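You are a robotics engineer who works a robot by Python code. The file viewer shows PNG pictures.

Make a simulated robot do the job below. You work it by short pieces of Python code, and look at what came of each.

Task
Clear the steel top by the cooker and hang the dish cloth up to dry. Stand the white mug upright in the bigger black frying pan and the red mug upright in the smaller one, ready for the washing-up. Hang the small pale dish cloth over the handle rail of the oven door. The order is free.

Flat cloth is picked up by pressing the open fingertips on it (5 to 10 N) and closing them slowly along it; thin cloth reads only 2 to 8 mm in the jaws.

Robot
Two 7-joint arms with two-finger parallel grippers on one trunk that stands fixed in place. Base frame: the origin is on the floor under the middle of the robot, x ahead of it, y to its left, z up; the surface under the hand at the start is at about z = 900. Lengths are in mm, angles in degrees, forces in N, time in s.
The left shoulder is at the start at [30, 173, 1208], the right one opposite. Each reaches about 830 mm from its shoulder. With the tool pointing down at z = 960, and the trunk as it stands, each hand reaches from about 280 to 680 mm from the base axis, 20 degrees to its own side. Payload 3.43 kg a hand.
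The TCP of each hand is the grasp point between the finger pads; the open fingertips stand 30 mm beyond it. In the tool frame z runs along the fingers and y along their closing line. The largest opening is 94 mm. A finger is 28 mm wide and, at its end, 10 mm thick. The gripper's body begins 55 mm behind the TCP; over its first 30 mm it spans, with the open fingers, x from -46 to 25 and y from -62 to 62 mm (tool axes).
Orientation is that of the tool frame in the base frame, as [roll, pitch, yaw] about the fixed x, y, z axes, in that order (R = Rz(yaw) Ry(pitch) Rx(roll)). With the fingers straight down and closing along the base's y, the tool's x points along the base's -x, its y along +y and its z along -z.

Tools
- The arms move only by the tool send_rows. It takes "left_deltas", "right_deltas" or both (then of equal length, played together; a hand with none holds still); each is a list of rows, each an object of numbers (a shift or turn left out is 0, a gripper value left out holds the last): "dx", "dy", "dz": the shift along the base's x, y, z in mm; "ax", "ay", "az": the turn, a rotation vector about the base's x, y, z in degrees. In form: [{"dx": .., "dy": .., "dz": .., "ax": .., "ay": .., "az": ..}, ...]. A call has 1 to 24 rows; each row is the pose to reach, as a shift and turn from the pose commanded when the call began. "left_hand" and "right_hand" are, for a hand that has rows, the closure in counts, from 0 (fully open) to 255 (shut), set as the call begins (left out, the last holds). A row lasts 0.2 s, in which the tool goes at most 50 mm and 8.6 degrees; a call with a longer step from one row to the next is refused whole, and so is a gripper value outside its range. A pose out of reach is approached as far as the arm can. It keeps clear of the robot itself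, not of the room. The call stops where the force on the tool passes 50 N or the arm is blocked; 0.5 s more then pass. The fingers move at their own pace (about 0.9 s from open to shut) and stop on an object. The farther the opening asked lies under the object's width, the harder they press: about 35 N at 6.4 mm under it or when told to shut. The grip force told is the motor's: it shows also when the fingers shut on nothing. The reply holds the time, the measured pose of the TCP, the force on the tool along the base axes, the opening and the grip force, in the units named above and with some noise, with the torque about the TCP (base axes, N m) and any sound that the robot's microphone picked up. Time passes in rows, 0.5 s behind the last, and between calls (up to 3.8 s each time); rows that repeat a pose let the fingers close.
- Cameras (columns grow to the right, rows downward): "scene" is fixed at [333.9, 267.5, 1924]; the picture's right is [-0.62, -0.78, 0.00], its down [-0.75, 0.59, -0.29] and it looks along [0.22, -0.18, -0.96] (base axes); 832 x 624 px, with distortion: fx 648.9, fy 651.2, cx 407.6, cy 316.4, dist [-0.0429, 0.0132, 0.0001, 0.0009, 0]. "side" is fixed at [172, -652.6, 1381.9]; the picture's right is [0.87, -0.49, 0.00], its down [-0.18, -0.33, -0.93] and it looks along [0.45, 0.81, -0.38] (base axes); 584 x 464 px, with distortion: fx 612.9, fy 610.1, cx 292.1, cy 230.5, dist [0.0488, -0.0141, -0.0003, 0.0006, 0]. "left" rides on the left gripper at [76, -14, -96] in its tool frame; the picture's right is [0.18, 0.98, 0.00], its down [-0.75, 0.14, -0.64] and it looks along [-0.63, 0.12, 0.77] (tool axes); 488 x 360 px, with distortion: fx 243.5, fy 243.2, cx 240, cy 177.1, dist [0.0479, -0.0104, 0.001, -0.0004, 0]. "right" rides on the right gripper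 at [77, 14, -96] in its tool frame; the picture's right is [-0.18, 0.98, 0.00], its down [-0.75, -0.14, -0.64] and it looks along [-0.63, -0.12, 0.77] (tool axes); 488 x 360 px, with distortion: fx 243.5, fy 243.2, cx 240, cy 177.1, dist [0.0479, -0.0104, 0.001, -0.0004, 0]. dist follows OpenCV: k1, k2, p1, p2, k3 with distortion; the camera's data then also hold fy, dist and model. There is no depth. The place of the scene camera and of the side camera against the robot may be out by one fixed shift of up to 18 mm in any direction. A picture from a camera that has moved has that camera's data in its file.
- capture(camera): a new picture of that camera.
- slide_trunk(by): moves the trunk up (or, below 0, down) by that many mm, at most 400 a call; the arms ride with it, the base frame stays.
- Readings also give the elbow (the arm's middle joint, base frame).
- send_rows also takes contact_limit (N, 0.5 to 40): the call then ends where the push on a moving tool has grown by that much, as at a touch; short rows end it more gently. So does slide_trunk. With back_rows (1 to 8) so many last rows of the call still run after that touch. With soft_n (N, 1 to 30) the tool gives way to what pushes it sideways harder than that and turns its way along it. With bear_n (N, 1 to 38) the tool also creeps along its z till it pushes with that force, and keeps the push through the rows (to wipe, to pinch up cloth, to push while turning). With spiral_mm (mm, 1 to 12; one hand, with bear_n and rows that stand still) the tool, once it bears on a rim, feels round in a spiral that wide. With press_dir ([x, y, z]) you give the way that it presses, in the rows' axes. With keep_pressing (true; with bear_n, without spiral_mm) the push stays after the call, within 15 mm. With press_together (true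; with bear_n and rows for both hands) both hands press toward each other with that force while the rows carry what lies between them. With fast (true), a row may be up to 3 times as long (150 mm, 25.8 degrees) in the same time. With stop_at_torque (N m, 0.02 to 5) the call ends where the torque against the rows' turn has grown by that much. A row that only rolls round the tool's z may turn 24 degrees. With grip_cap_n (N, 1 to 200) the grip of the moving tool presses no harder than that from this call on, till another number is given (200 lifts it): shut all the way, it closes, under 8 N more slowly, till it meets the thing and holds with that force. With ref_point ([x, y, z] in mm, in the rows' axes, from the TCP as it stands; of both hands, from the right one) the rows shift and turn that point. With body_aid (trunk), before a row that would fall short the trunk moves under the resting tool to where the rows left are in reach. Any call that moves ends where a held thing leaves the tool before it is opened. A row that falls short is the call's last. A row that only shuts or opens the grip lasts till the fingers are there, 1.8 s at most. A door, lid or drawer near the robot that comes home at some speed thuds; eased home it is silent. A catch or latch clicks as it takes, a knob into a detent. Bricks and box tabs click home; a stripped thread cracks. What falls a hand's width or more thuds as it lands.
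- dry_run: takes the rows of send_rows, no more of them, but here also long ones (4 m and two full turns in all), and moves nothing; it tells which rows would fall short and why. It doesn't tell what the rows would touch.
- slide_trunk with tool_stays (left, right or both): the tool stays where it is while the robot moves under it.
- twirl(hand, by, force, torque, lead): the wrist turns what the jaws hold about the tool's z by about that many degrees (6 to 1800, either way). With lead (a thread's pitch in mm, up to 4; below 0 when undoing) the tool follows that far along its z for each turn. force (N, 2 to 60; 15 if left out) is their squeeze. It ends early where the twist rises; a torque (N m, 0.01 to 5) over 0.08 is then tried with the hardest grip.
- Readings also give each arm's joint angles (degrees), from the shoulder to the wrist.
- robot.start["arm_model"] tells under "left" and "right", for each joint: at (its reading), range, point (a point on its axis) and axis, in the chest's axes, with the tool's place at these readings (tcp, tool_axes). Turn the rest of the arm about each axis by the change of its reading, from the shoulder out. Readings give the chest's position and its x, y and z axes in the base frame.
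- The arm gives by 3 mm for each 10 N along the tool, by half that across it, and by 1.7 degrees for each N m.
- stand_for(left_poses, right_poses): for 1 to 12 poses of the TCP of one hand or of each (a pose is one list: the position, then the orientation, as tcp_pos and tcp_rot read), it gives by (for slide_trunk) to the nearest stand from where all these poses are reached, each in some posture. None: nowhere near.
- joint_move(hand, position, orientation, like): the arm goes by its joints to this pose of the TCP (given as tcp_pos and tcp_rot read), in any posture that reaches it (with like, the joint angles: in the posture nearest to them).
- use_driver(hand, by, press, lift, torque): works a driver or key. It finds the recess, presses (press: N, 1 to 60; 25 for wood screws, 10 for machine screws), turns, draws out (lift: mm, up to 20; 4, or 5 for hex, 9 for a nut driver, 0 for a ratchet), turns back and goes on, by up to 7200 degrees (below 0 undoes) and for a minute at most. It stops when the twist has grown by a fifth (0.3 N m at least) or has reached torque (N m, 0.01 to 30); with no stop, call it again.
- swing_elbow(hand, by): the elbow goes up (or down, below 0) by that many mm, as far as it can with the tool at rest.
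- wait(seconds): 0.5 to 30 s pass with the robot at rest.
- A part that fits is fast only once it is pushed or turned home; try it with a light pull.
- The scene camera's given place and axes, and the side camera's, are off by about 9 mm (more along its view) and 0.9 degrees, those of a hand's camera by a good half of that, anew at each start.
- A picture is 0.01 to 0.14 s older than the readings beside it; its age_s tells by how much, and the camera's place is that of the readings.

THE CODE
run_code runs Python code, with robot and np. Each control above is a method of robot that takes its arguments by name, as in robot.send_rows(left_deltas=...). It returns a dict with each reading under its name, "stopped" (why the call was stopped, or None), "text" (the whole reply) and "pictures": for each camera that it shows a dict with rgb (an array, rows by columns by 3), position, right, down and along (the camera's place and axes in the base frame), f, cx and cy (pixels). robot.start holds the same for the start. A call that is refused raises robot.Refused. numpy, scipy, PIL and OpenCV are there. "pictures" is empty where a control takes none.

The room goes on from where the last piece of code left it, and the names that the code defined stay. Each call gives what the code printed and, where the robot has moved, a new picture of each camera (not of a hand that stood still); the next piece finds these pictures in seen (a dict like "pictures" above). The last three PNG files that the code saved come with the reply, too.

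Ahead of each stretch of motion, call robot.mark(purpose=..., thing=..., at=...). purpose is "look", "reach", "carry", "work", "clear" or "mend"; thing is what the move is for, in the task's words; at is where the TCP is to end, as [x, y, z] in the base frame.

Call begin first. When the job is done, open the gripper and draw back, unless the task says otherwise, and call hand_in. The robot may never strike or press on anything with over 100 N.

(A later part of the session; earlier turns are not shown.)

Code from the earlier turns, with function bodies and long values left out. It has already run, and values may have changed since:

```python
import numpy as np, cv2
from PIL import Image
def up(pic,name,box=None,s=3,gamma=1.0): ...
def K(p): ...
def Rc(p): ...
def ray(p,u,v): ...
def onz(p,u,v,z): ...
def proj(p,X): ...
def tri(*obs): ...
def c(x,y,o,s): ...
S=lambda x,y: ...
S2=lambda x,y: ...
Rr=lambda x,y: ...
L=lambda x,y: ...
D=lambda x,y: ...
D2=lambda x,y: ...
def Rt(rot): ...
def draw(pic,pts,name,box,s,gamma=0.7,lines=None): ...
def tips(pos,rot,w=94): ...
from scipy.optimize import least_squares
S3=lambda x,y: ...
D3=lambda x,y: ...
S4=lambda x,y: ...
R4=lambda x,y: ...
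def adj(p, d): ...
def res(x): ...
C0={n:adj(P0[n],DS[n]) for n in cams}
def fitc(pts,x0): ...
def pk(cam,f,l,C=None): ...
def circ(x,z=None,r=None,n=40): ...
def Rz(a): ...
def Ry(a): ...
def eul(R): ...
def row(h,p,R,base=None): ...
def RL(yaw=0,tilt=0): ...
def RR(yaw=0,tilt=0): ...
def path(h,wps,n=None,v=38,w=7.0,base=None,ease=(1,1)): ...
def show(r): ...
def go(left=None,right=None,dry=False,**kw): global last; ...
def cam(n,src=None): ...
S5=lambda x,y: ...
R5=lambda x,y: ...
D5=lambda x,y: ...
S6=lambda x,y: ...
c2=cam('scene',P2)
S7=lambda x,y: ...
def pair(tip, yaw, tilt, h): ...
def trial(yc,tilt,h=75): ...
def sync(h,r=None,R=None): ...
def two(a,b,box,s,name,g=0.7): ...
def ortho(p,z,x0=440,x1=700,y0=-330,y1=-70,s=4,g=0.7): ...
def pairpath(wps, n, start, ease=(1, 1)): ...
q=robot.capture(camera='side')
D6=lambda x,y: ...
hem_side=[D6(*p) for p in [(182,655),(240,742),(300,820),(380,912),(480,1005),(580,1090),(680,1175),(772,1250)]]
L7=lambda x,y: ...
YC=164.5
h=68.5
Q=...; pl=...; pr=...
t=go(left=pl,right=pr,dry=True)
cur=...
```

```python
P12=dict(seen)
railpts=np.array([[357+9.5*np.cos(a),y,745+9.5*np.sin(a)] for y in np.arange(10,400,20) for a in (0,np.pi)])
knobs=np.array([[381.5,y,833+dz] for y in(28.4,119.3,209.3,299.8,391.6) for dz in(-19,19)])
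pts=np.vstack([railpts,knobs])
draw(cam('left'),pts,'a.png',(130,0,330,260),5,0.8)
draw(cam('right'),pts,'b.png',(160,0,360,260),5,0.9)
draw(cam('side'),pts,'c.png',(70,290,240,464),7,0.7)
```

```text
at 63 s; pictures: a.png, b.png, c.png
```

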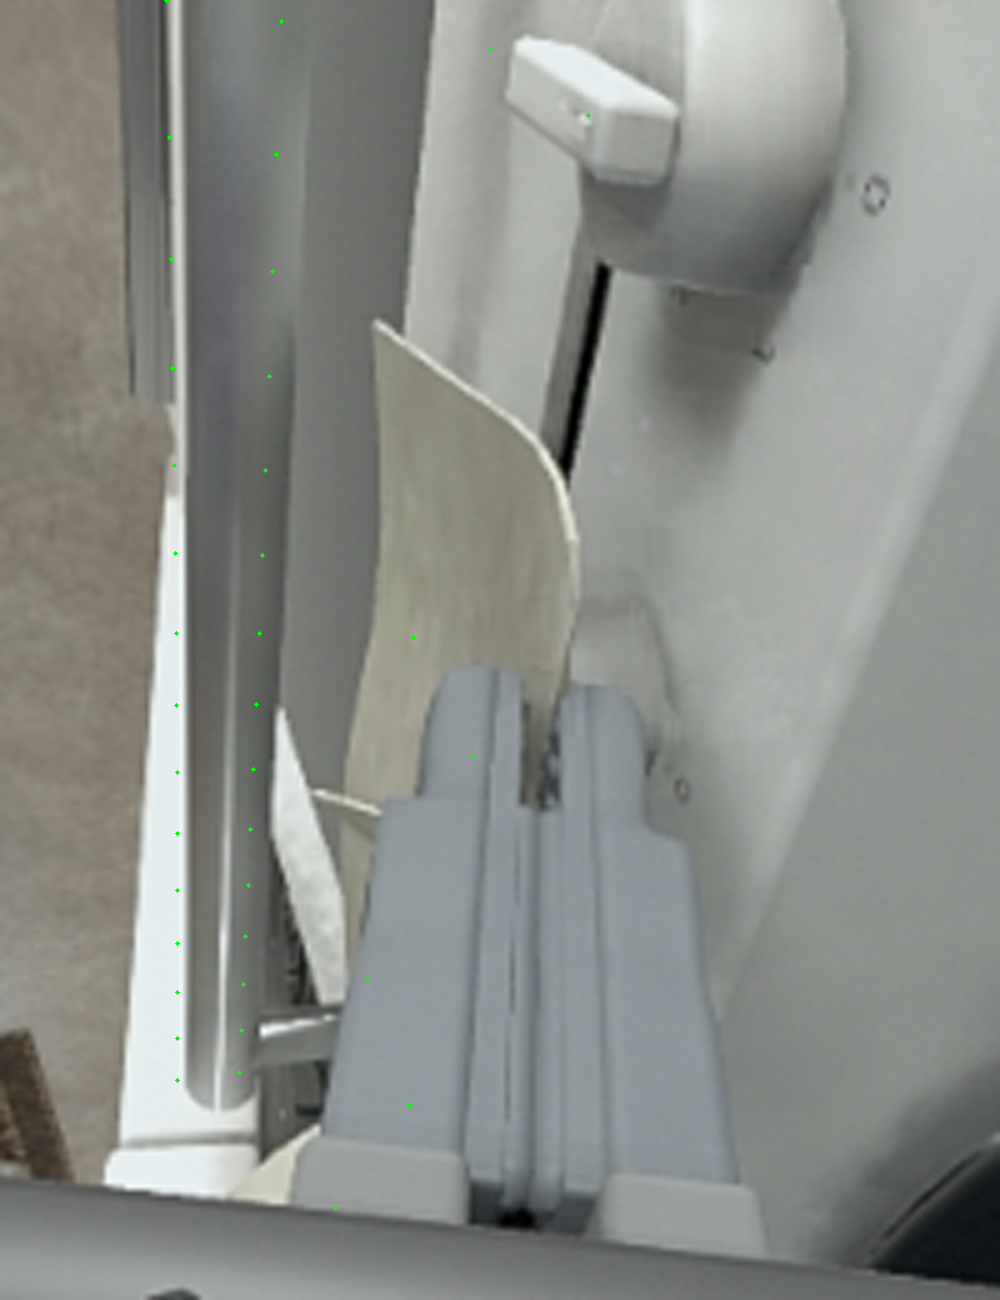

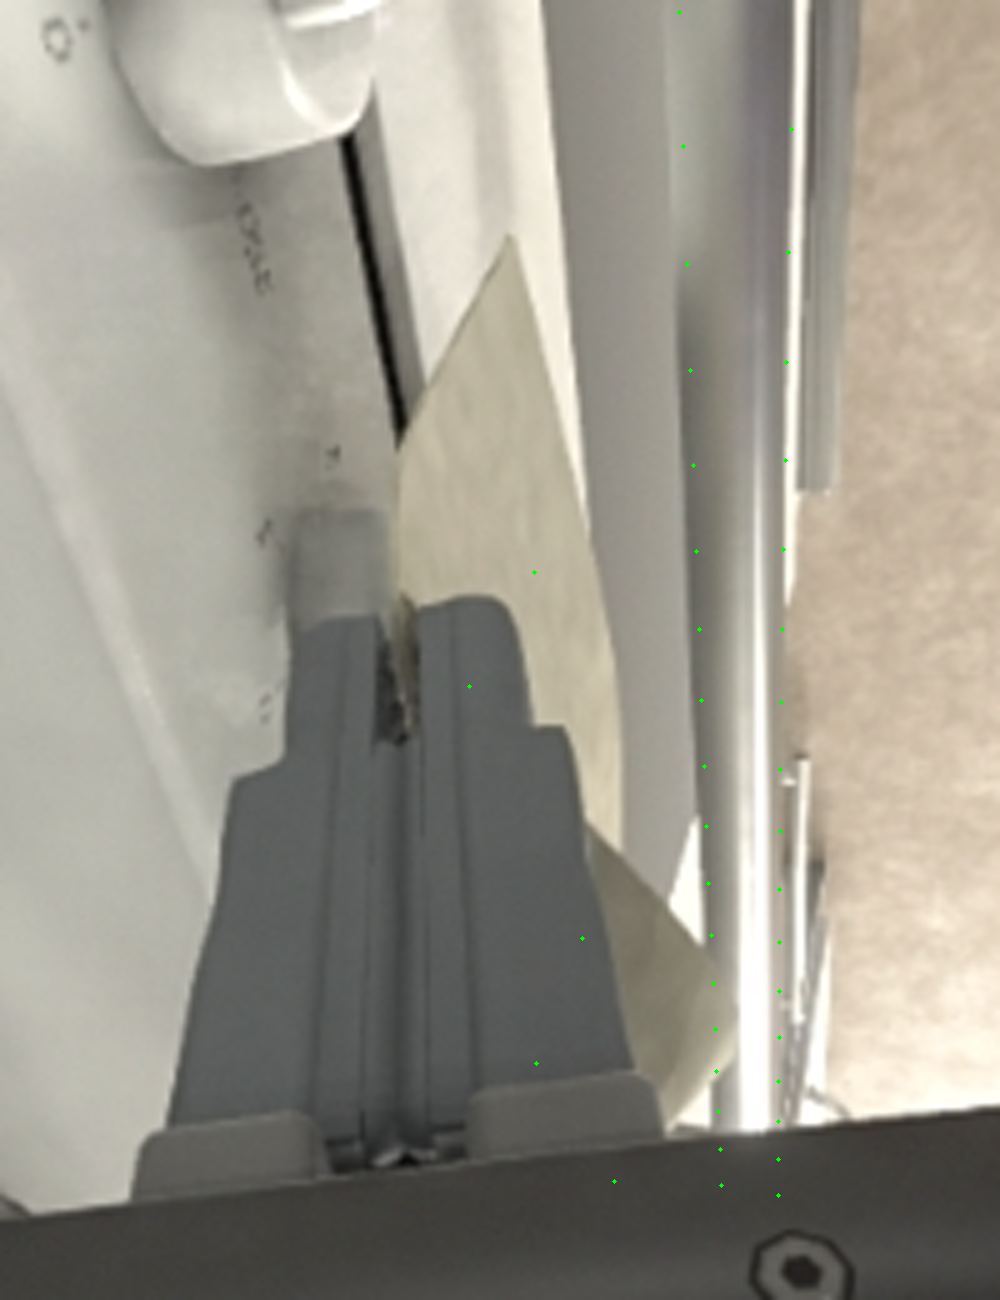

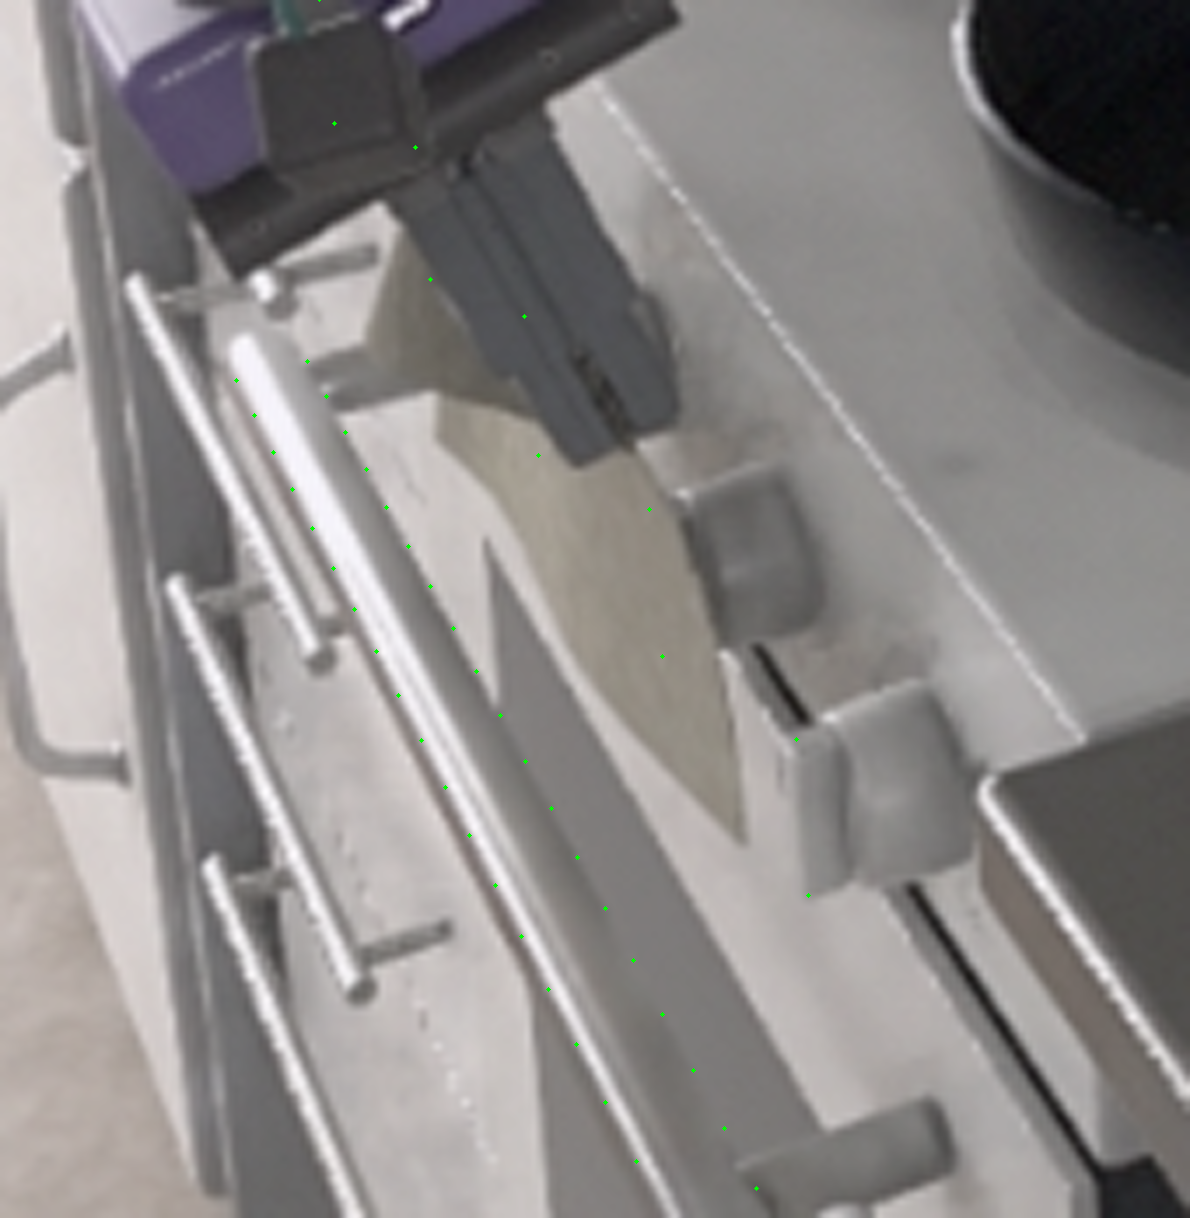

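```python
L8=lambda x,y:c(x,y,(130,0),5);R8=lambda x,y:c(x,y,(160,0),5);D8=lambda x,y:c(x,y,(70,290),7)
cl,cr,cd=cam('left',P12),cam('right',P12),cam('side',P12)
sil=[(cl,L8(*p)) for p in [(185,50),(186,300),(186,600),(187,900),(187,1050),(312,50),(297,300),(282,600),(265,900)]]
sil+=[(cr,R8(*p)) for p in [(793,100),(787,400),(782,700),(775,1000),(666,100),(680,400),(694,700),(706,950)]]
sil+=[(cd,D8(*p)) for p in [(232,352),(372,620),(515,915),(660,1200),(345,425),(497,700)]]
sil+=[(c2,S6(*p)) for p in [(250,1055),(283,1098),(1115,348),(1152,388),(780,690)]]
def rr(x):
    o=[]
    for p,uv in sil:
        a,d=ray(p,*uv);n=np.cross(d,[0,1,0]);n/=np.linalg.norm(n)
        o.append(abs(n@(np.array([x[0],0,x[1]])-a))-x[2])
    return o
s=least_squares(rr,[358,747,11],loss='soft_l1');print('rail',s.x.round(1),np.round(s.fun,1))
print('hem L',tri((cl,*L8(375,320)),(cd,*D8(437,437))))
print('hem R',tri((cr,*R8(511,232)),(cd,*D8(745,848))))
print('knob2 top',tri((cl,*L8(600,145)),(C0['side'],*D2(412,315))))
zs=797
print([onz(cl,*L8(*p),zs).round(1).tolist() for p in [(375,320),(381,500),(370,650),(347,780),(343,880),(347,980)]])
print([onz(cr,*R8(*p),zs).round(1).tolist() for p in [(511,232),(560,400),(600,580),(620,700),(622,840)]])
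```

```text
rail [357.8 751.3   9.6] [-1.5 -1.3 -0.9 -1.2 -1.5  3.   2.5  2.5  2.5  1.6  1.7  1.6  0.4  0.3
 -0.2 -0.6 -0.9 -0.5 -0.7  1.1  1.2 -2.4 -2.1 -2.7  1.5  0.1 -0.1 -0.2]
hem L (array([371.8, 258.4, 795.2]), [2.1, 2.1])
hem R (array([382.4,  68.2, 798.6]), [1.1, 1.1])
knob2 top (array([381.5, 297.2, 851.8]), [2.0, 2.0])
[[373.5, 258.7, 797.0], [377.7, 227.8, 797.0], [378.6, 196.4, 797.0], [376.7, 164.1, 797.0], [378.2, 135.2, 797.0], [382.1, 101.6, 797.0]]
[[384.1, 68.6, 797.0], [378.7, 95.6, 797.0], [374.5, 129.9, 797.0], [372.6, 156.9, 797.0], [375.0, 194.0, 797.0]]
at 63 s; pictures: none, as the robot has not moved
```

```python
pl,pr,Q=pairpath([(368.5,YC,862,0,20,h),(366,YC,812,0,21,h)],9,cur)
t=go(left=pl,right=pr,dry=True);print(t)
if t.startswith('every'):
    robot.mark(purpose='work',thing='dish cloth',at=[333,233,795])
    r=go(left=pl,right=pr,contact_limit=7);cur=tuple(Q[-1])
```

```text
every row is in reach
stopped: None t 66.9
left [356.9, 234.7, 836.5] [159.5, 0.0, 90.0] F [-0.8, -1.6, 0.0] T [-0.05, 0.02, -0.04] w 2.7 gf 21.1 el [260.4, 384.2, 1287.4] q [38.3, 57.1, 13.2, 132.0, -155.7, 39.6, 29.5]
right [355.9, 96.0, 841.2] [-159.1, 0.0, -90.0] F [0.1, 2.5, -0.3] T [0.07, 0.03, 0.03] w 3.0 gf 5.2 el [252.6, 27.4, 1321.7] q [-45.8, 76.9, -8.2, 111.3, -115.3, 22.9, 67.2]
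   left joints allow a turn about the tool's z of: [210.0, -230.0]
   right joints allow a turn about the tool's z of: [160.0, -300.0]
   trunk travel left (down, up): [-325.0, 85.0]
   chest position: [0.2, -0.9, 1208.7]
at 67 s; pictures: scene, right, left, side
```

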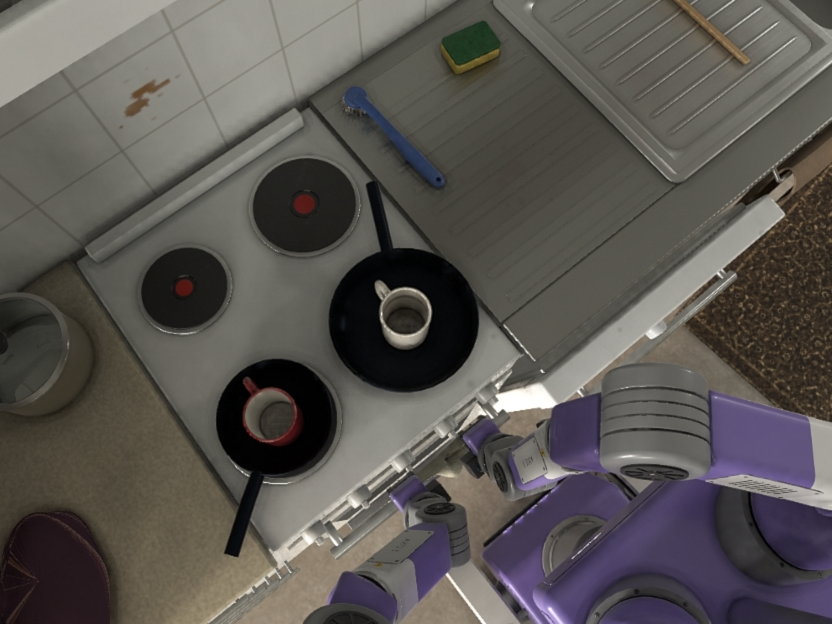

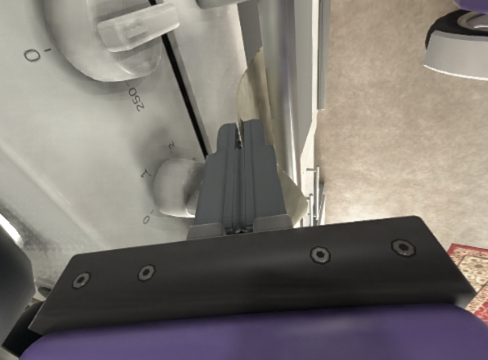

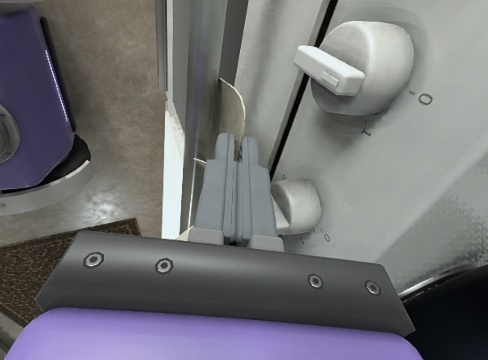

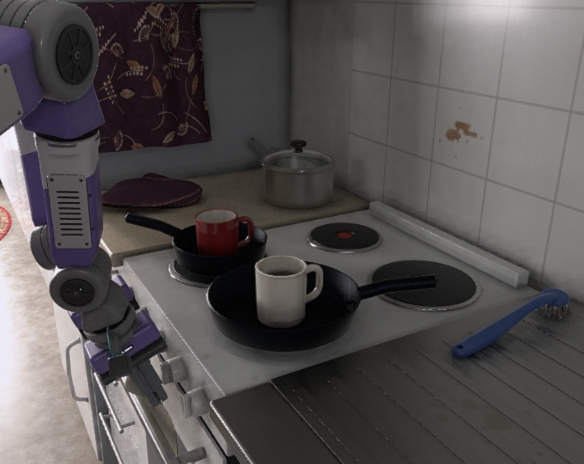

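```python
P13=dict(seen)
railpts=np.array([[358+10*np.cos(a),y,750+10*np.sin(a)] for y in np.arange(10,400,20) for a in (0,np.pi)])
draw(cam('left'),railpts,'a.png',(140,0,320,260),5,0.7)
draw(cam('right'),railpts,'b.png',(170,0,350,260),5,0.9)
draw(cam('side'),None,'c.png',(70,320,240,464),7,0.6)
```

```text
at 67 s; pictures: a.png, b.png, c.png
```

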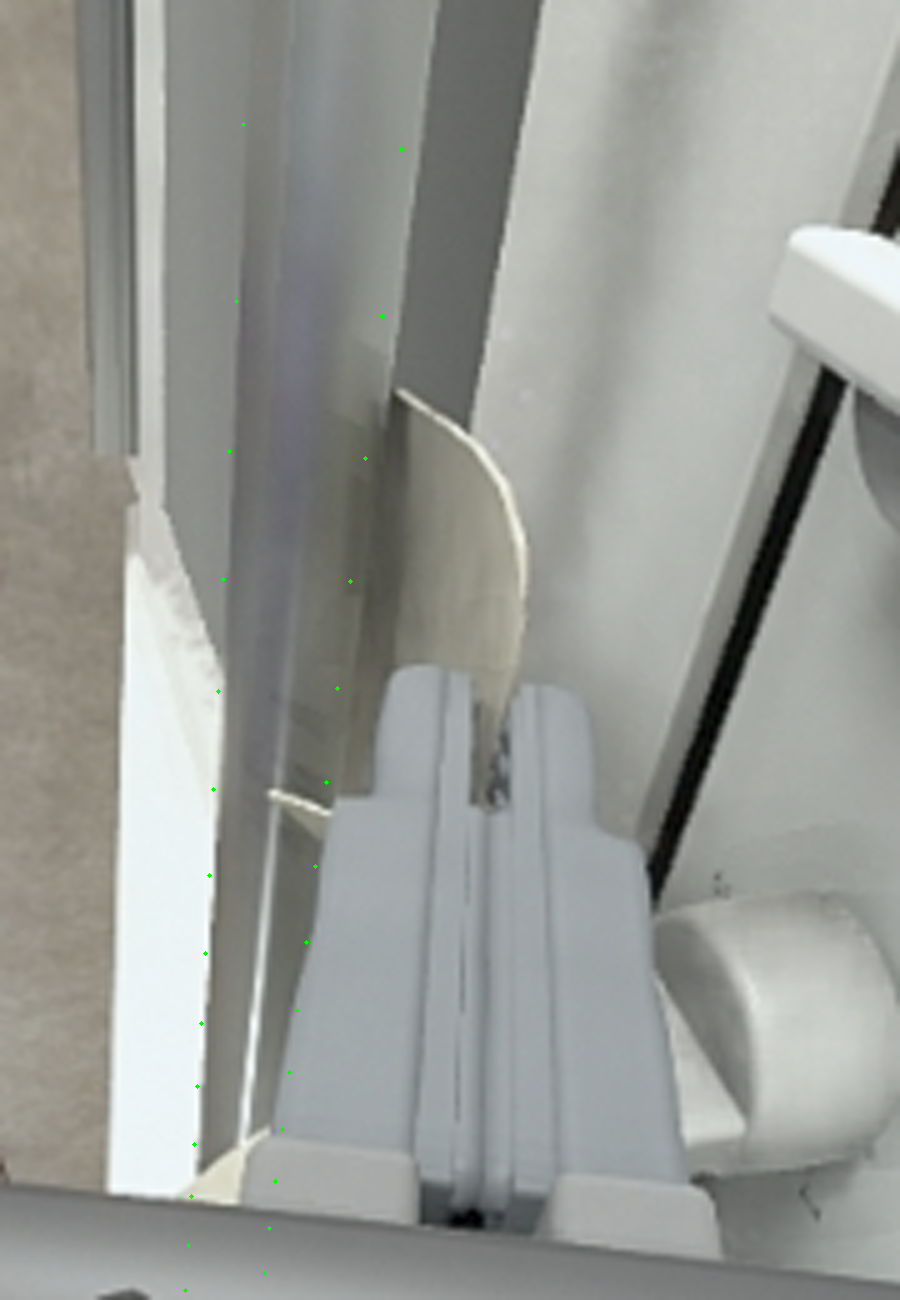

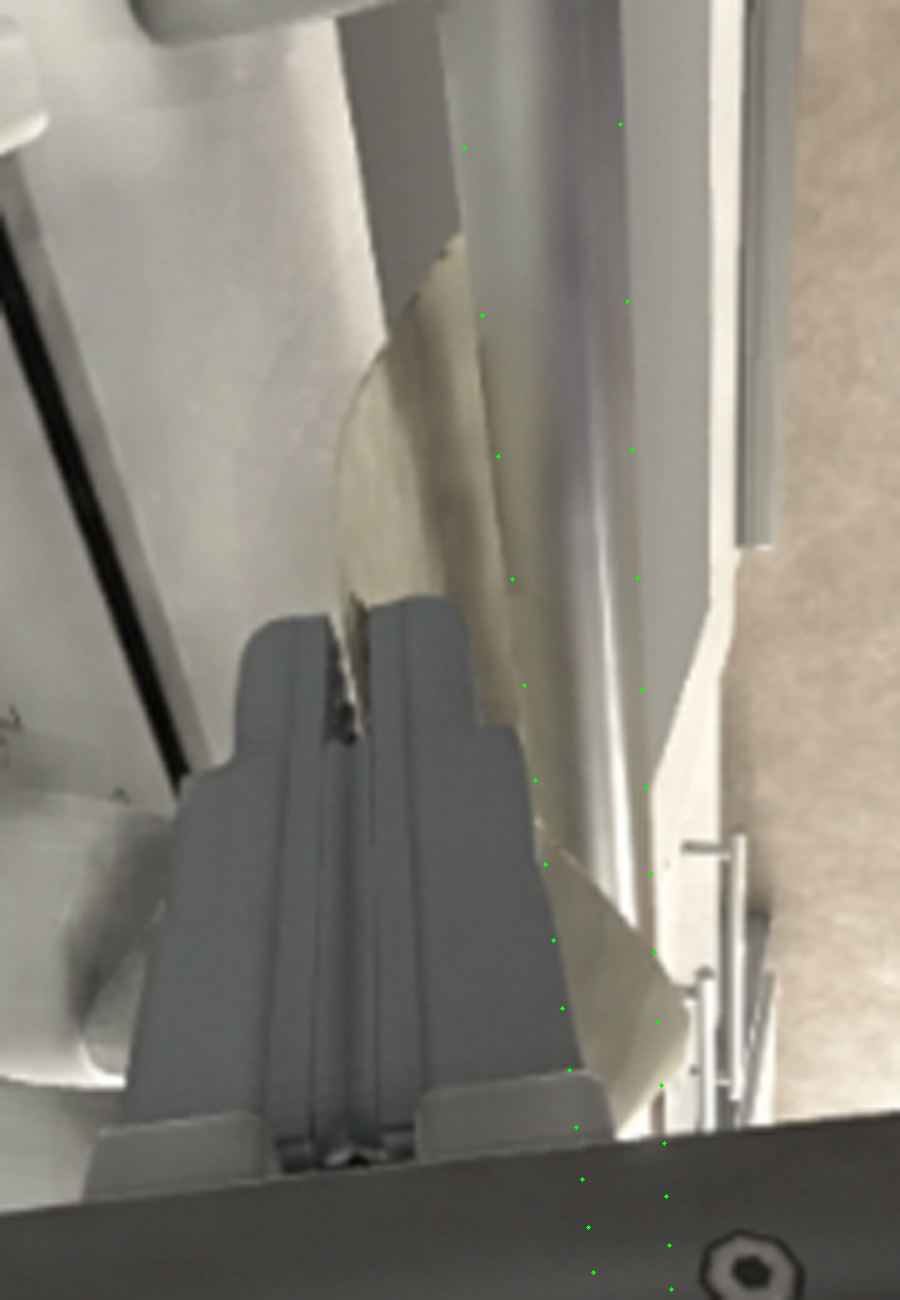

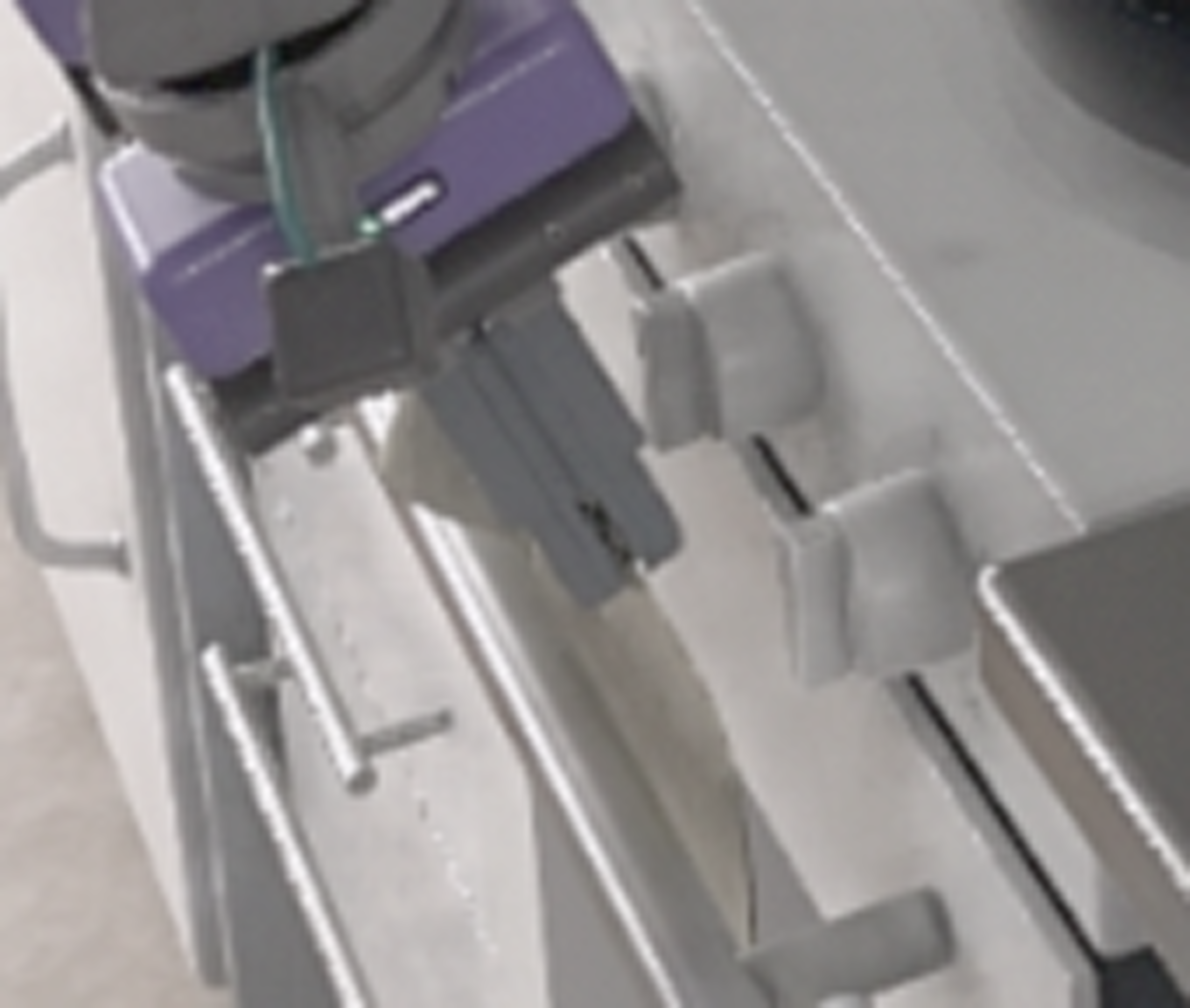

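```python
pl,pr,Q=pairpath([(355,YC,793,0,21,h),(346,YC,768,0,21,h)],7,cur)
# even out the small standing offsets of the two arms
k=np.linspace(0,1,len(pl)+1)[1:]
pl=[(p+a*np.array([-1,0,3.]),R) for (p,R),a in zip(pl,k)];pr=[(p+a*np.array([-0.5,0,-1.]),R) for (p,R),a in zip(pr,k)]
t=go(left=pl,right=pr,dry=True);print(t)
if t.startswith('every'):
    r=go(left=pl,right=pr,contact_limit=6);cur=tuple(Q[-1])
```

```text
every row is in reach
stopped: None t 70.4
left [333.4, 233.2, 797.1] [159.0, 0.0, 89.9] F [0.2, -1.1, 0.3] T [0.0, 0.02, -0.04] w 2.7 gf 21.0 el [254.7, 405.9, 1235.0] q [44.7, 64.9, 14.2, 131.2, -162.3, 46.3, 28.5]
right [335.3, 95.7, 796.1] [-158.9, 0.1, -90.1] F [-0.6, 0.9, 1.4] T [0.09, 0.01, 0.0] w 3.0 gf 5.2 el [267.2, 37.4, 1279.6] q [-43.2, 84.2, -5.1, 109.2, -122.6, 28.3, 74.6]
   left joints allow a turn about the tool's z of: [200.0, -230.0]
   right joints allow a turn about the tool's z of: [160.0, -300.0]
   trunk travel left (down, up): [-325.0, 85.0]
   chest position: [0.5, 0.1, 1207.1]
at 71 s; pictures: scene, right, left, side
```

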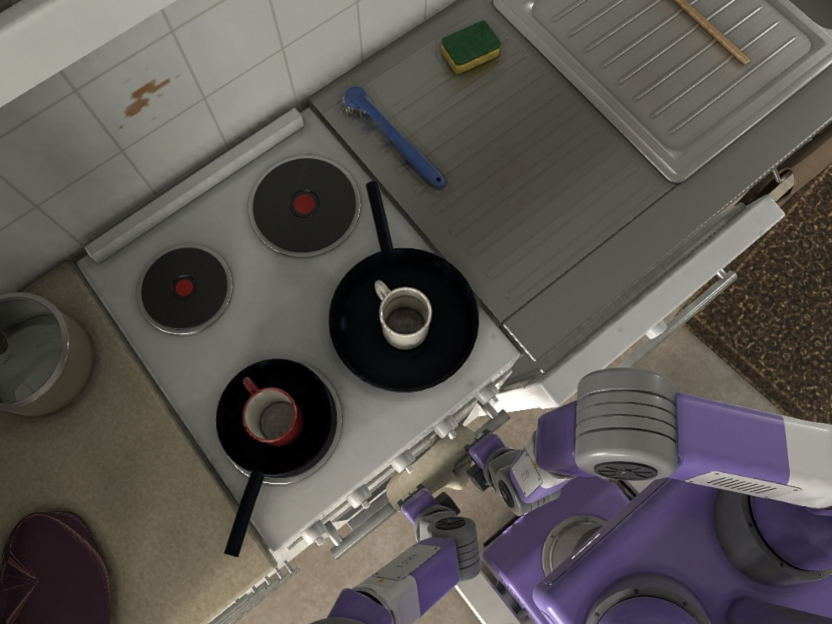

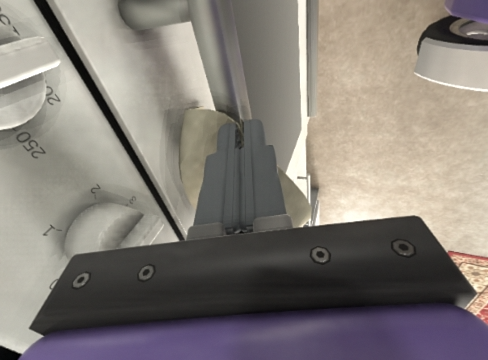

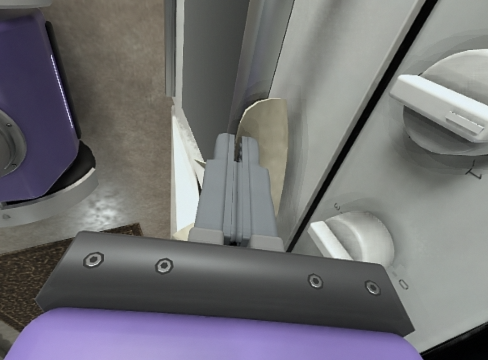

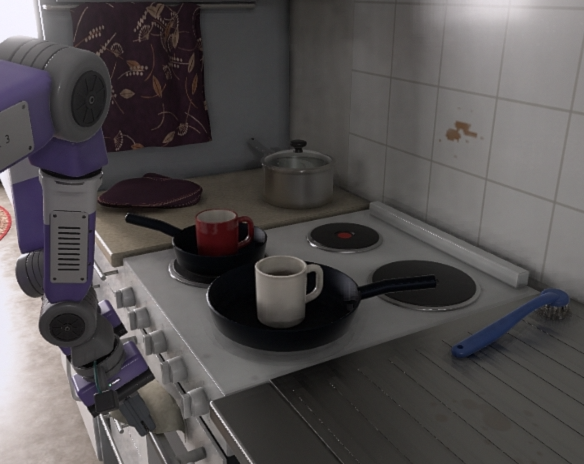

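```python
P14=dict(seen)
railpts=np.array([[359+11*np.cos(a),y,750+11*np.sin(a)] for y in np.arange(10,400,20) for a in (0,np.pi)])
draw(cam('left'),railpts,'a.png',(150,60,330,260),6,0.8)
draw(cam('right'),railpts,'b.png',(150,60,330,260),6,0.9)
a1=cv2.resize((255*(P14['side']['rgb'][350:464,80:230]/255.)**.6).astype(np.uint8),None,fx=7,fy=7,interpolation=cv2.INTER_CUBIC)
a2=cv2.resize((255*(P14['scene']['rgb'][400:530,360:510]/255.)**.8).astype(np.uint8),None,fx=7,fy=7,interpolation=cv2.INTER_CUBIC)
Image.fromarray(np.vstack([a1,a2])).save('c.png')
```

```text
at 71 s; pictures: a.png, b.png, c.png
```

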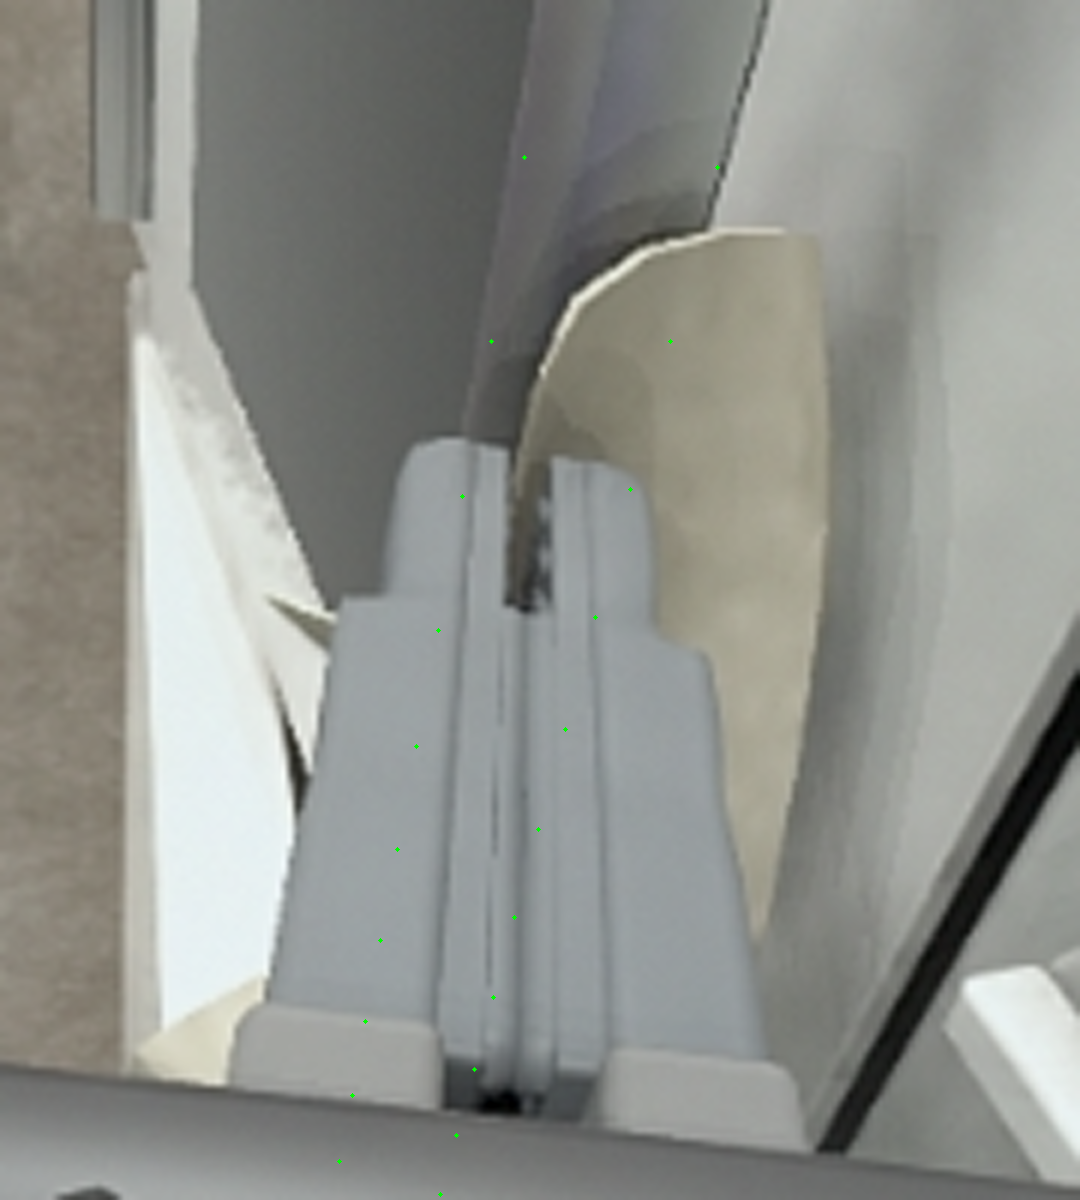

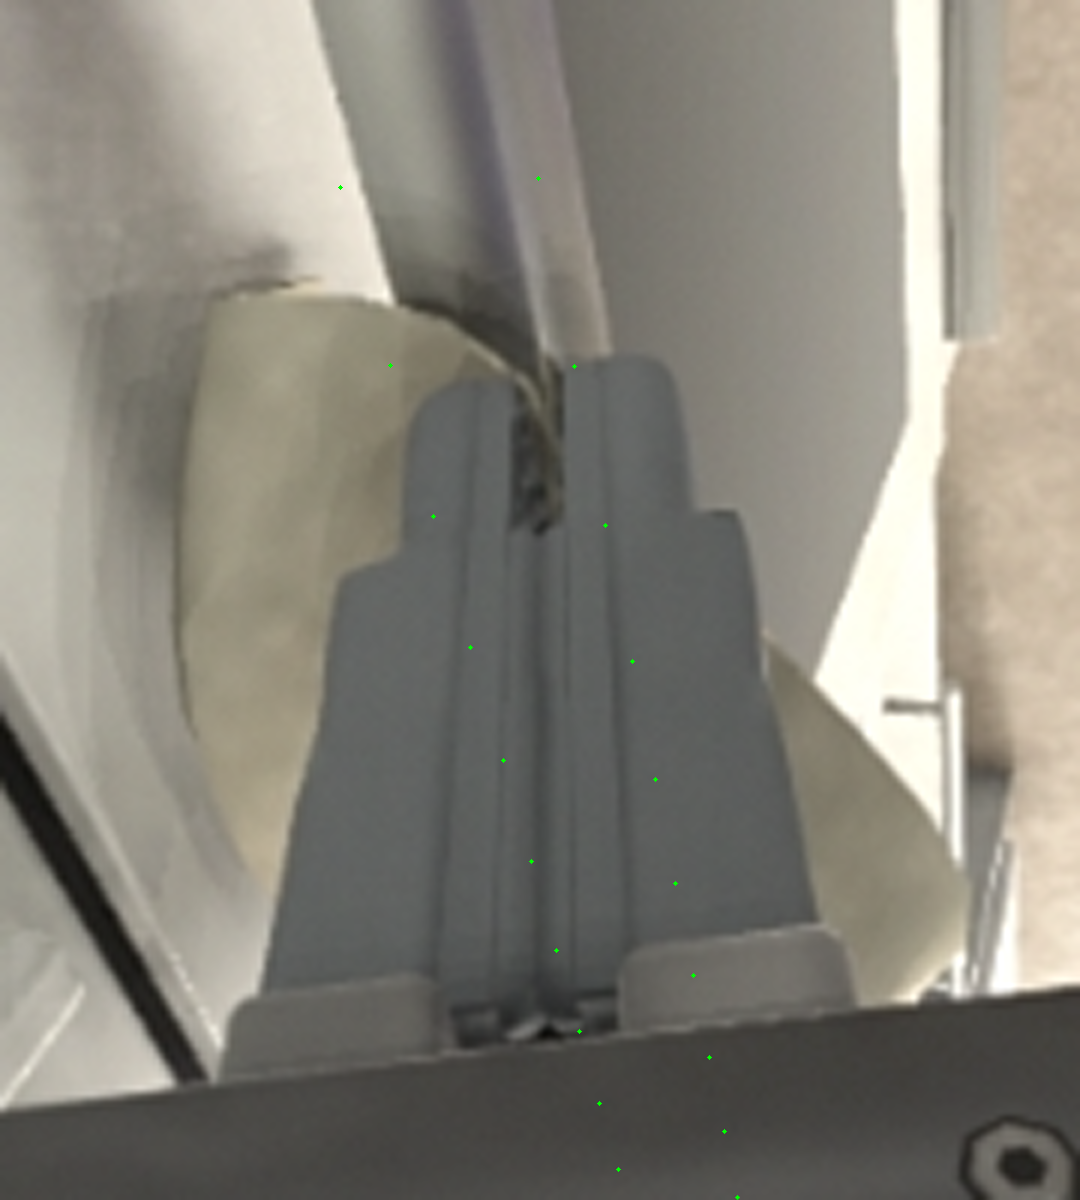

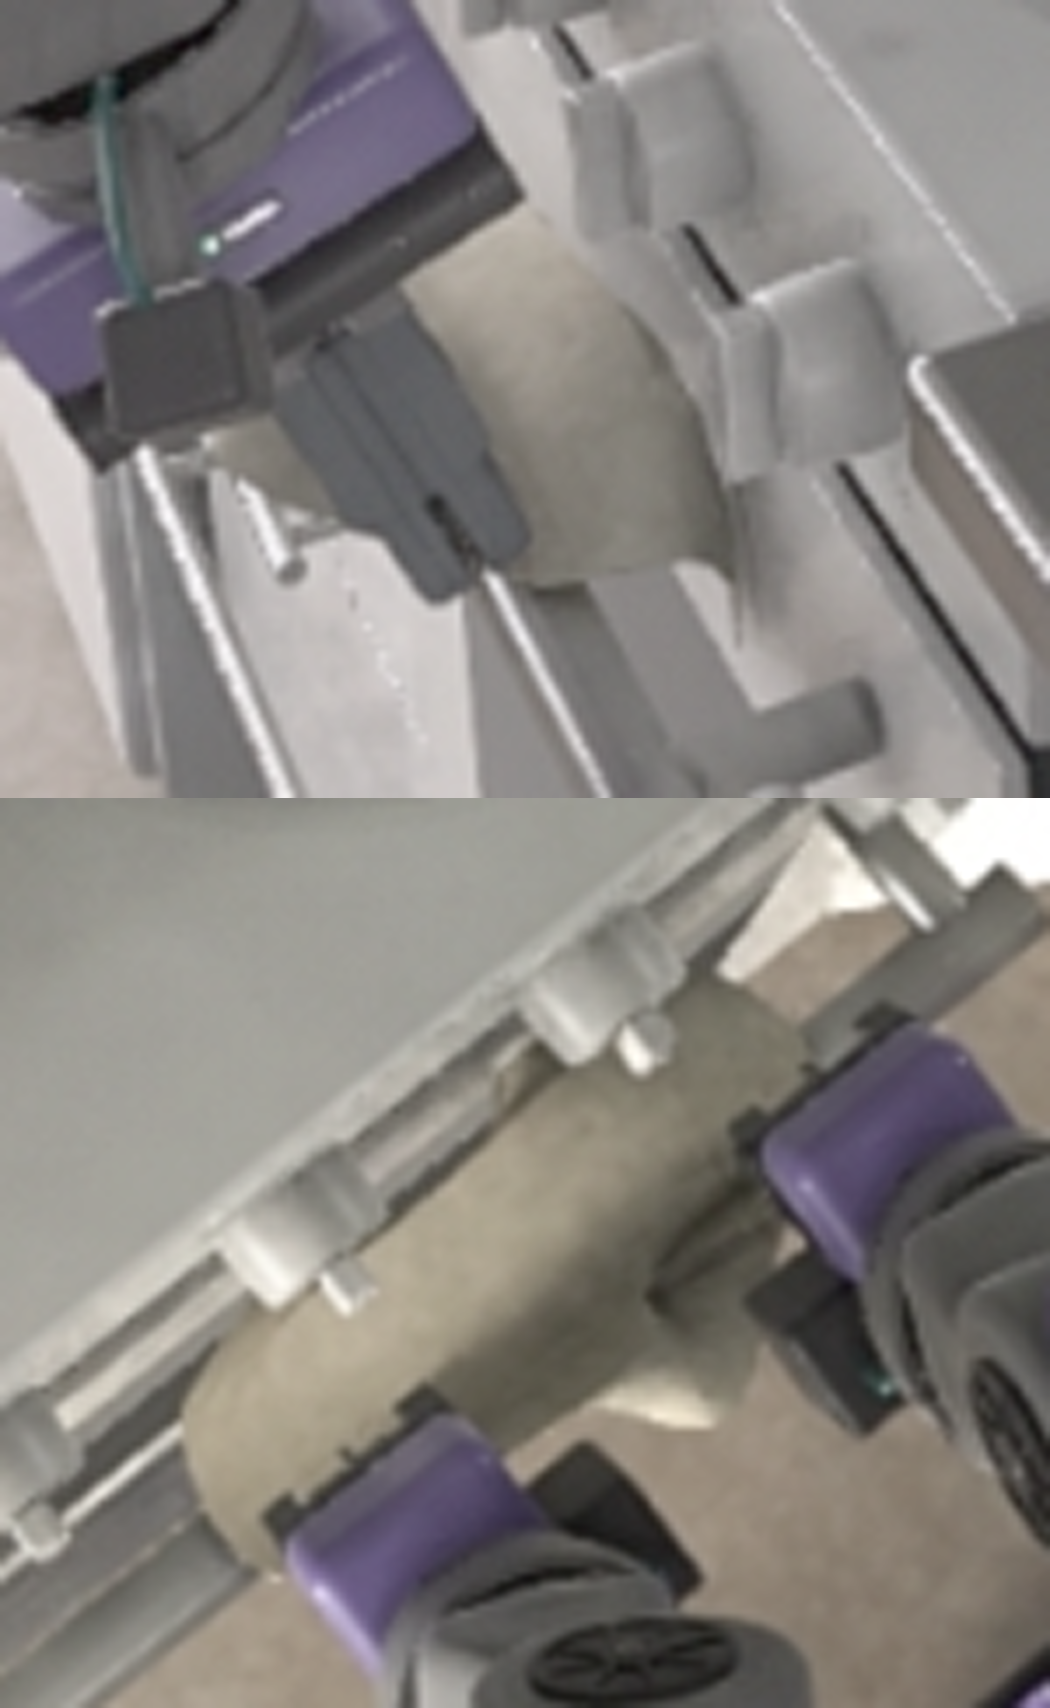

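```python
cl,cr,cd=cam('left',P14),cam('right',P14),cam('side',P14)
def ony(p,u,v,y):
    o,d=ray(p,u,v);return o+d*(y-o[1])/d[1]
X9=lambda x,y:c(x,y,(150,60),6);D9=lambda x,y:c(x,y,(80,350),7)
print('hemR',tri((cr,*X9(318,281)),(cd,*D9(738,645))))
for a,b in [((215,305),(705,560)),((395,305),(590,580)),((480,350),(520,583))]: print(tri((cr,*X9(*a)),(cd,*D9(*b))))
for y in (66,72):
    print(y,[ony(cd,*D9(*p),y).round(0)[[0,2]].tolist() for p in [(485,570),(520,586),(560,586),(620,575),(675,560),(715,570),(735,600),(738,645)]])
print([ony(cl,*X9(*p),258).round(0)[[0,2]].tolist() for p in [(515,490),(540,375),(575,297),(645,250),(720,232),(785,231),(820,240)]])
print([ony(cr,*X9(*p),70).round(0)[[0,2]].tolist() for p in [(555,440),(520,380),(450,325),(390,305),(300,292),(215,303)]])
try:
    import mujoco;print('mujoco')
except Exception as e: print(e)
try:
    import numba;print('numba')
except Exception as e: print(e)
```

```text
hemR (array([400.9,  97.2, 712.2]), [1.2, 1.2])
(array([389.9,  82.4, 750.2]), [0.3, 0.3])
(array([363.3,  79.6, 757.3]), [0.5, 0.5])
(array([349.6,  80. , 763.8]), [1.1, 1.1])
66 [[339.0, 781.0], [345.0, 774.0], [354.0, 770.0], [366.0, 768.0], [378.0, 767.0], [387.0, 761.0], [391.0, 751.0], [391.0, 739.0]]
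72 [[340.0, 776.0], [347.0, 769.0], [355.0, 765.0], [368.0, 763.0], [380.0, 762.0], [389.0, 755.0], [393.0, 746.0], [392.0, 734.0]]
[[334.0, 790.0], [344.0, 772.0], [354.0, 756.0], [367.0, 744.0], [380.0, 739.0], [389.0, 738.0], [393.0, 740.0]]
[[328.0, 797.0], [334.0, 788.0], [344.0, 780.0], [352.0, 776.0], [362.0, 773.0], [370.0, 775.0]]
mujoco
No module named 'numba'
at 71 s; pictures: none, as the robot has not moved
```

```python
import itertools,time
def sim(N,cases,T=1.3,fingers=True):
    cs=np.array(cases,float);B=len(cs);tip=cs[:,:2];mu=cs[:,2];beta=cs[:,3]
    Lc=198/(N-1);g=9810;kb=beta*g*49.5*(49.5/Lc)*(N/5);dt=1.5e-4
    t_=np.radians(21);zt=np.array([np.sin(t_),-np.cos(t_)]);yt=np.array([np.cos(t_),np.sin(t_)])
    m=(N-1)//2;rc_=np.array([358.5,747.]);RR_=12.5
    tip0=np.array([366,812.]);X=np.zeros((B,N,2))
    for i in range(N):
        X[:,i]=tip0+(np.array([3*(i-m),-Lc*(i-m)]) if i>=m else -zt*Lc+np.array([-.6,-.8])*Lc*(m-1-i))
    X[:,m+1:,0]+=6;Vv=np.zeros_like(X);T0=1.2
    def seg_circle(X,Vv,F,cen,R,mu,act=1):
        a,b=X[:,:-1],X[:,1:];d=b-a;s=np.clip(((cen[:,None]-a)*d).sum(-1)/(d*d).sum(-1),0,1)[...,None]
        p=a+s*d-cen[:,None];di=np.linalg.norm(p,axis=-1,keepdims=True);n=p/di;pen=np.maximum(R-di,0)
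        v=Vv[:,:-1]*(1-s)+Vv[:,1:]*s;vn=(v*n).sum(-1,keepdims=True);fn=np.maximum(pen*4e5-(pen>0)*400*vn,0)*act
        vt=v-vn*n;sp=np.linalg.norm(vt,axis=-1,keepdims=True)+1e-9
        f=fn*n-vt/sp*np.minimum(mu[:,None,None]*fn,sp*5000);F[:,:-1]+=f*(1-s);F[:,1:]+=f*s
    for k in range(int((T0+T)/dt)):
        t=k*dt;F=np.zeros_like(X);F[...,1]-=g;F-=Vv*(12 if t<T0 else 1.0)
        d=X[:,1:]-X[:,:-1];l=np.linalg.norm(d,axis=-1,keepdims=True);e=d/l
        f=e*(1e5*(l-Lc)+150*((Vv[:,1:]-Vv[:,:-1])*e).sum(-1,keepdims=True));F[:,:-1]+=f;F[:,1:]-=f
        ang=np.arctan2(e[:,:-1,0]*e[:,1:,1]-e[:,:-1,1]*e[:,1:,0],(e[:,:-1]*e[:,1:]).sum(-1))[...,None]*kb[:,None,None]
        nn=np.stack([-e[...,1],e[...,0]],-1)/l
        F[:,:-2]-=ang*nn[:,:-1];F[:,2:]-=ang*nn[:,1:];F[:,1:-1]+=ang*(nn[:,:-1]+nn[:,1:])
        seg_circle(X,Vv,F,np.tile(rc_,(B,1)),RR_,mu)
        pen=np.maximum(X[...,0]-403,0);fn=np.maximum(pen*4e5+(pen>0)*400*Vv[...,0],0);F[...,0]-=fn;F[...,1]-=np.sign(Vv[...,1])*np.minimum(mu[:,None]*fn,np.abs(Vv[...,1])*5000)
        if t>=T0 and fingers:
            o=min(25,(t-T0)*50)
            seg_circle(X,Vv,F,tip+yt*(o+6.5)-zt*5,6.5,mu*0+.8)
            rel=X[:,m-1]-tip;pen=np.maximum(-(rel@yt)-o,0)*((rel@zt)<0)*((rel@yt)>-o-8);F[:,m-1]+=(pen*2e5)[:,None]*yt
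        Vv+=F*dt;X+=Vv*dt
        if t<T0:
            s=min(1,t/.7);s=s*s*(3-2*s);tp=tip0+(tip-tip0)*np.array([s,s**1.3]);X[:,m]=tp;X[:,m-1]=tp-zt*Lc;Vv[:,m-1:m+1]=0;Xh=X.copy()
    return Xh,X
tipsx=[(346,768),(342,764),(338,760),(334,755),(330,748)]
cases=[(*tp,mu,b) for tp in tipsx for mu in(.25,.4,.6,.9) for b in(.1,.25,.5)]
for N in (5,7):
    t0=time.time();Xh,X=sim(N,cases);print('N',N,round(time.time()-t0,1),'held shape',Xh[4].round(0).tolist())
    for i,tp in enumerate(tipsx):
        print(tp,[('FALL'+('f' if x[:,0].mean()<358 else 'b')) if x[:,1].max()<720 else '%d/%d'%(747-x[0,1],747-x[-1,1]) for x in X[i*12:i*12+12]])
```

```text
N 5 12.0 held shape [[301.0, 773.0], [328.0, 814.0], [346.0, 768.0], [389.0, 744.0], [400.0, 696.0]]
(346, 768) ['FALLb', 'FALLf', 'FALLf', 'FALLf', 'FALLf', 'FALLf', 'FALLf', 'FALLf', 'FALLf', '31/90', '36/86', '17/90']
(342, 764) ['FALLb', 'FALLf', 'FALLf', '61/74', '66/68', 'FALLb', '45/81', '63/72', '65/67', '46/80', '52/77', '67/65']
(338, 760) ['69/67', '65/70', '60/70', '67/67', '67/66', '62/68', '61/70', '61/68', '65/64', '69/63', '78/49', '64/63']
(334, 755) ['144/-31', '147/-24', '67/66', '76/45', '73/61', '63/58', '28/58', '78/44', '8/55', '22/57', '13/55', '7/54']
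(330, 748) ['133/-12', '52/-12', '-5/30', '67/-12', '51/-12', '-3/31', '4/25', '-1/28', '-3/31', '3/35', '5/33', '-2/31']
N 7 13.6 held shape [[302.0, 742.0], [313.0, 774.0], [334.0, 799.0], [346.0, 768.0], [375.0, 752.0], [384.0, 720.0], [387.0, 687.0]]
(346, 768) ['71/72', 'FALLb', 'FALLf', '65/77', '-15/153', 'FALLb', '56/83', '59/79', '55/83', '54/85', '61/80', '54/83']
(342, 764) ['70/71', '69/73', '68/69', '72/69', '71/70', '70/67', '68/73', '70/71', '74/64', '64/79', '72/69', '73/64']
(338, 760) ['74/68', '69/72', '67/68', '74/69', '69/71', '62/67', '68/69', '85/51', '78/51', '88/48', '92/45', '84/46']
(334, 755) ['113/16', '140/-19', 'FALLf', '91/43', '115/10', '132/-20', '63/48', '104/25', '114/14', '63/47', '90/43', '102/28']
(330, 748) ['82/49', '86/48', '81/42', '78/49', '89/48', '88/42', '82/49', '91/48', '88/41', '82/50', '91/48', '88/40']
at 71 s; pictures: none, as the robot has not moved
```

```python
xs=(334,337,340,343,346);zs_=(757,760,763,766)
par=[(mu,b) for mu in(.25,.4,.6,.9) for b in(.1,.25,.5)]
cases=[(x,z,*p) for z in zs_ for x in xs for p in par]
for N,fg in ((5,True),(5,False),(7,True),(6+3,True)):
    Xh,X=sim(N,cases,T=1.0,fingers=fg)
    fr=747-X[:,0,1];bk=747-X[:,-1,1];ok=((X[:,:,1].max(1)>720)&(fr>30)&(bk>30)).reshape(len(zs_),len(xs),-1)
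    print('N',N,'fingers',fg,'x',xs)
    for z,o in zip(zs_,ok):print(z,o.sum(1))
```

```text
N 5 fingers True x (334, 337, 340, 343, 346)
757 [ 9 10 12 12 12]
760 [10 12 12 12  6]
763 [11 12 11  8  4]
766 [11 11  8  6  3]
N 5 fingers False x (334, 337, 340, 343, 346)
757 [0 0 0 4 6]
760 [ 0  0  2  7 11]
763 [ 0  2  6 10 11]
766 [ 1  6  7 10 12]
N 7 fingers True x (334, 337, 340, 343, 346)
757 [ 4 10 12 12 12]
760 [10 11 12 12 12]
763 [10 12 12 12 12]
766 [11 11 12 12  9]
N 9 fingers True x (334, 337, 340, 343, 346)
757 [ 5  6  8 11 12]
760 [ 7 11 12 12 12]
763 [11 12 12 12 12]
766 [12 12 12 12 11]
at 71 s; pictures: none, as the robot has not moved
```

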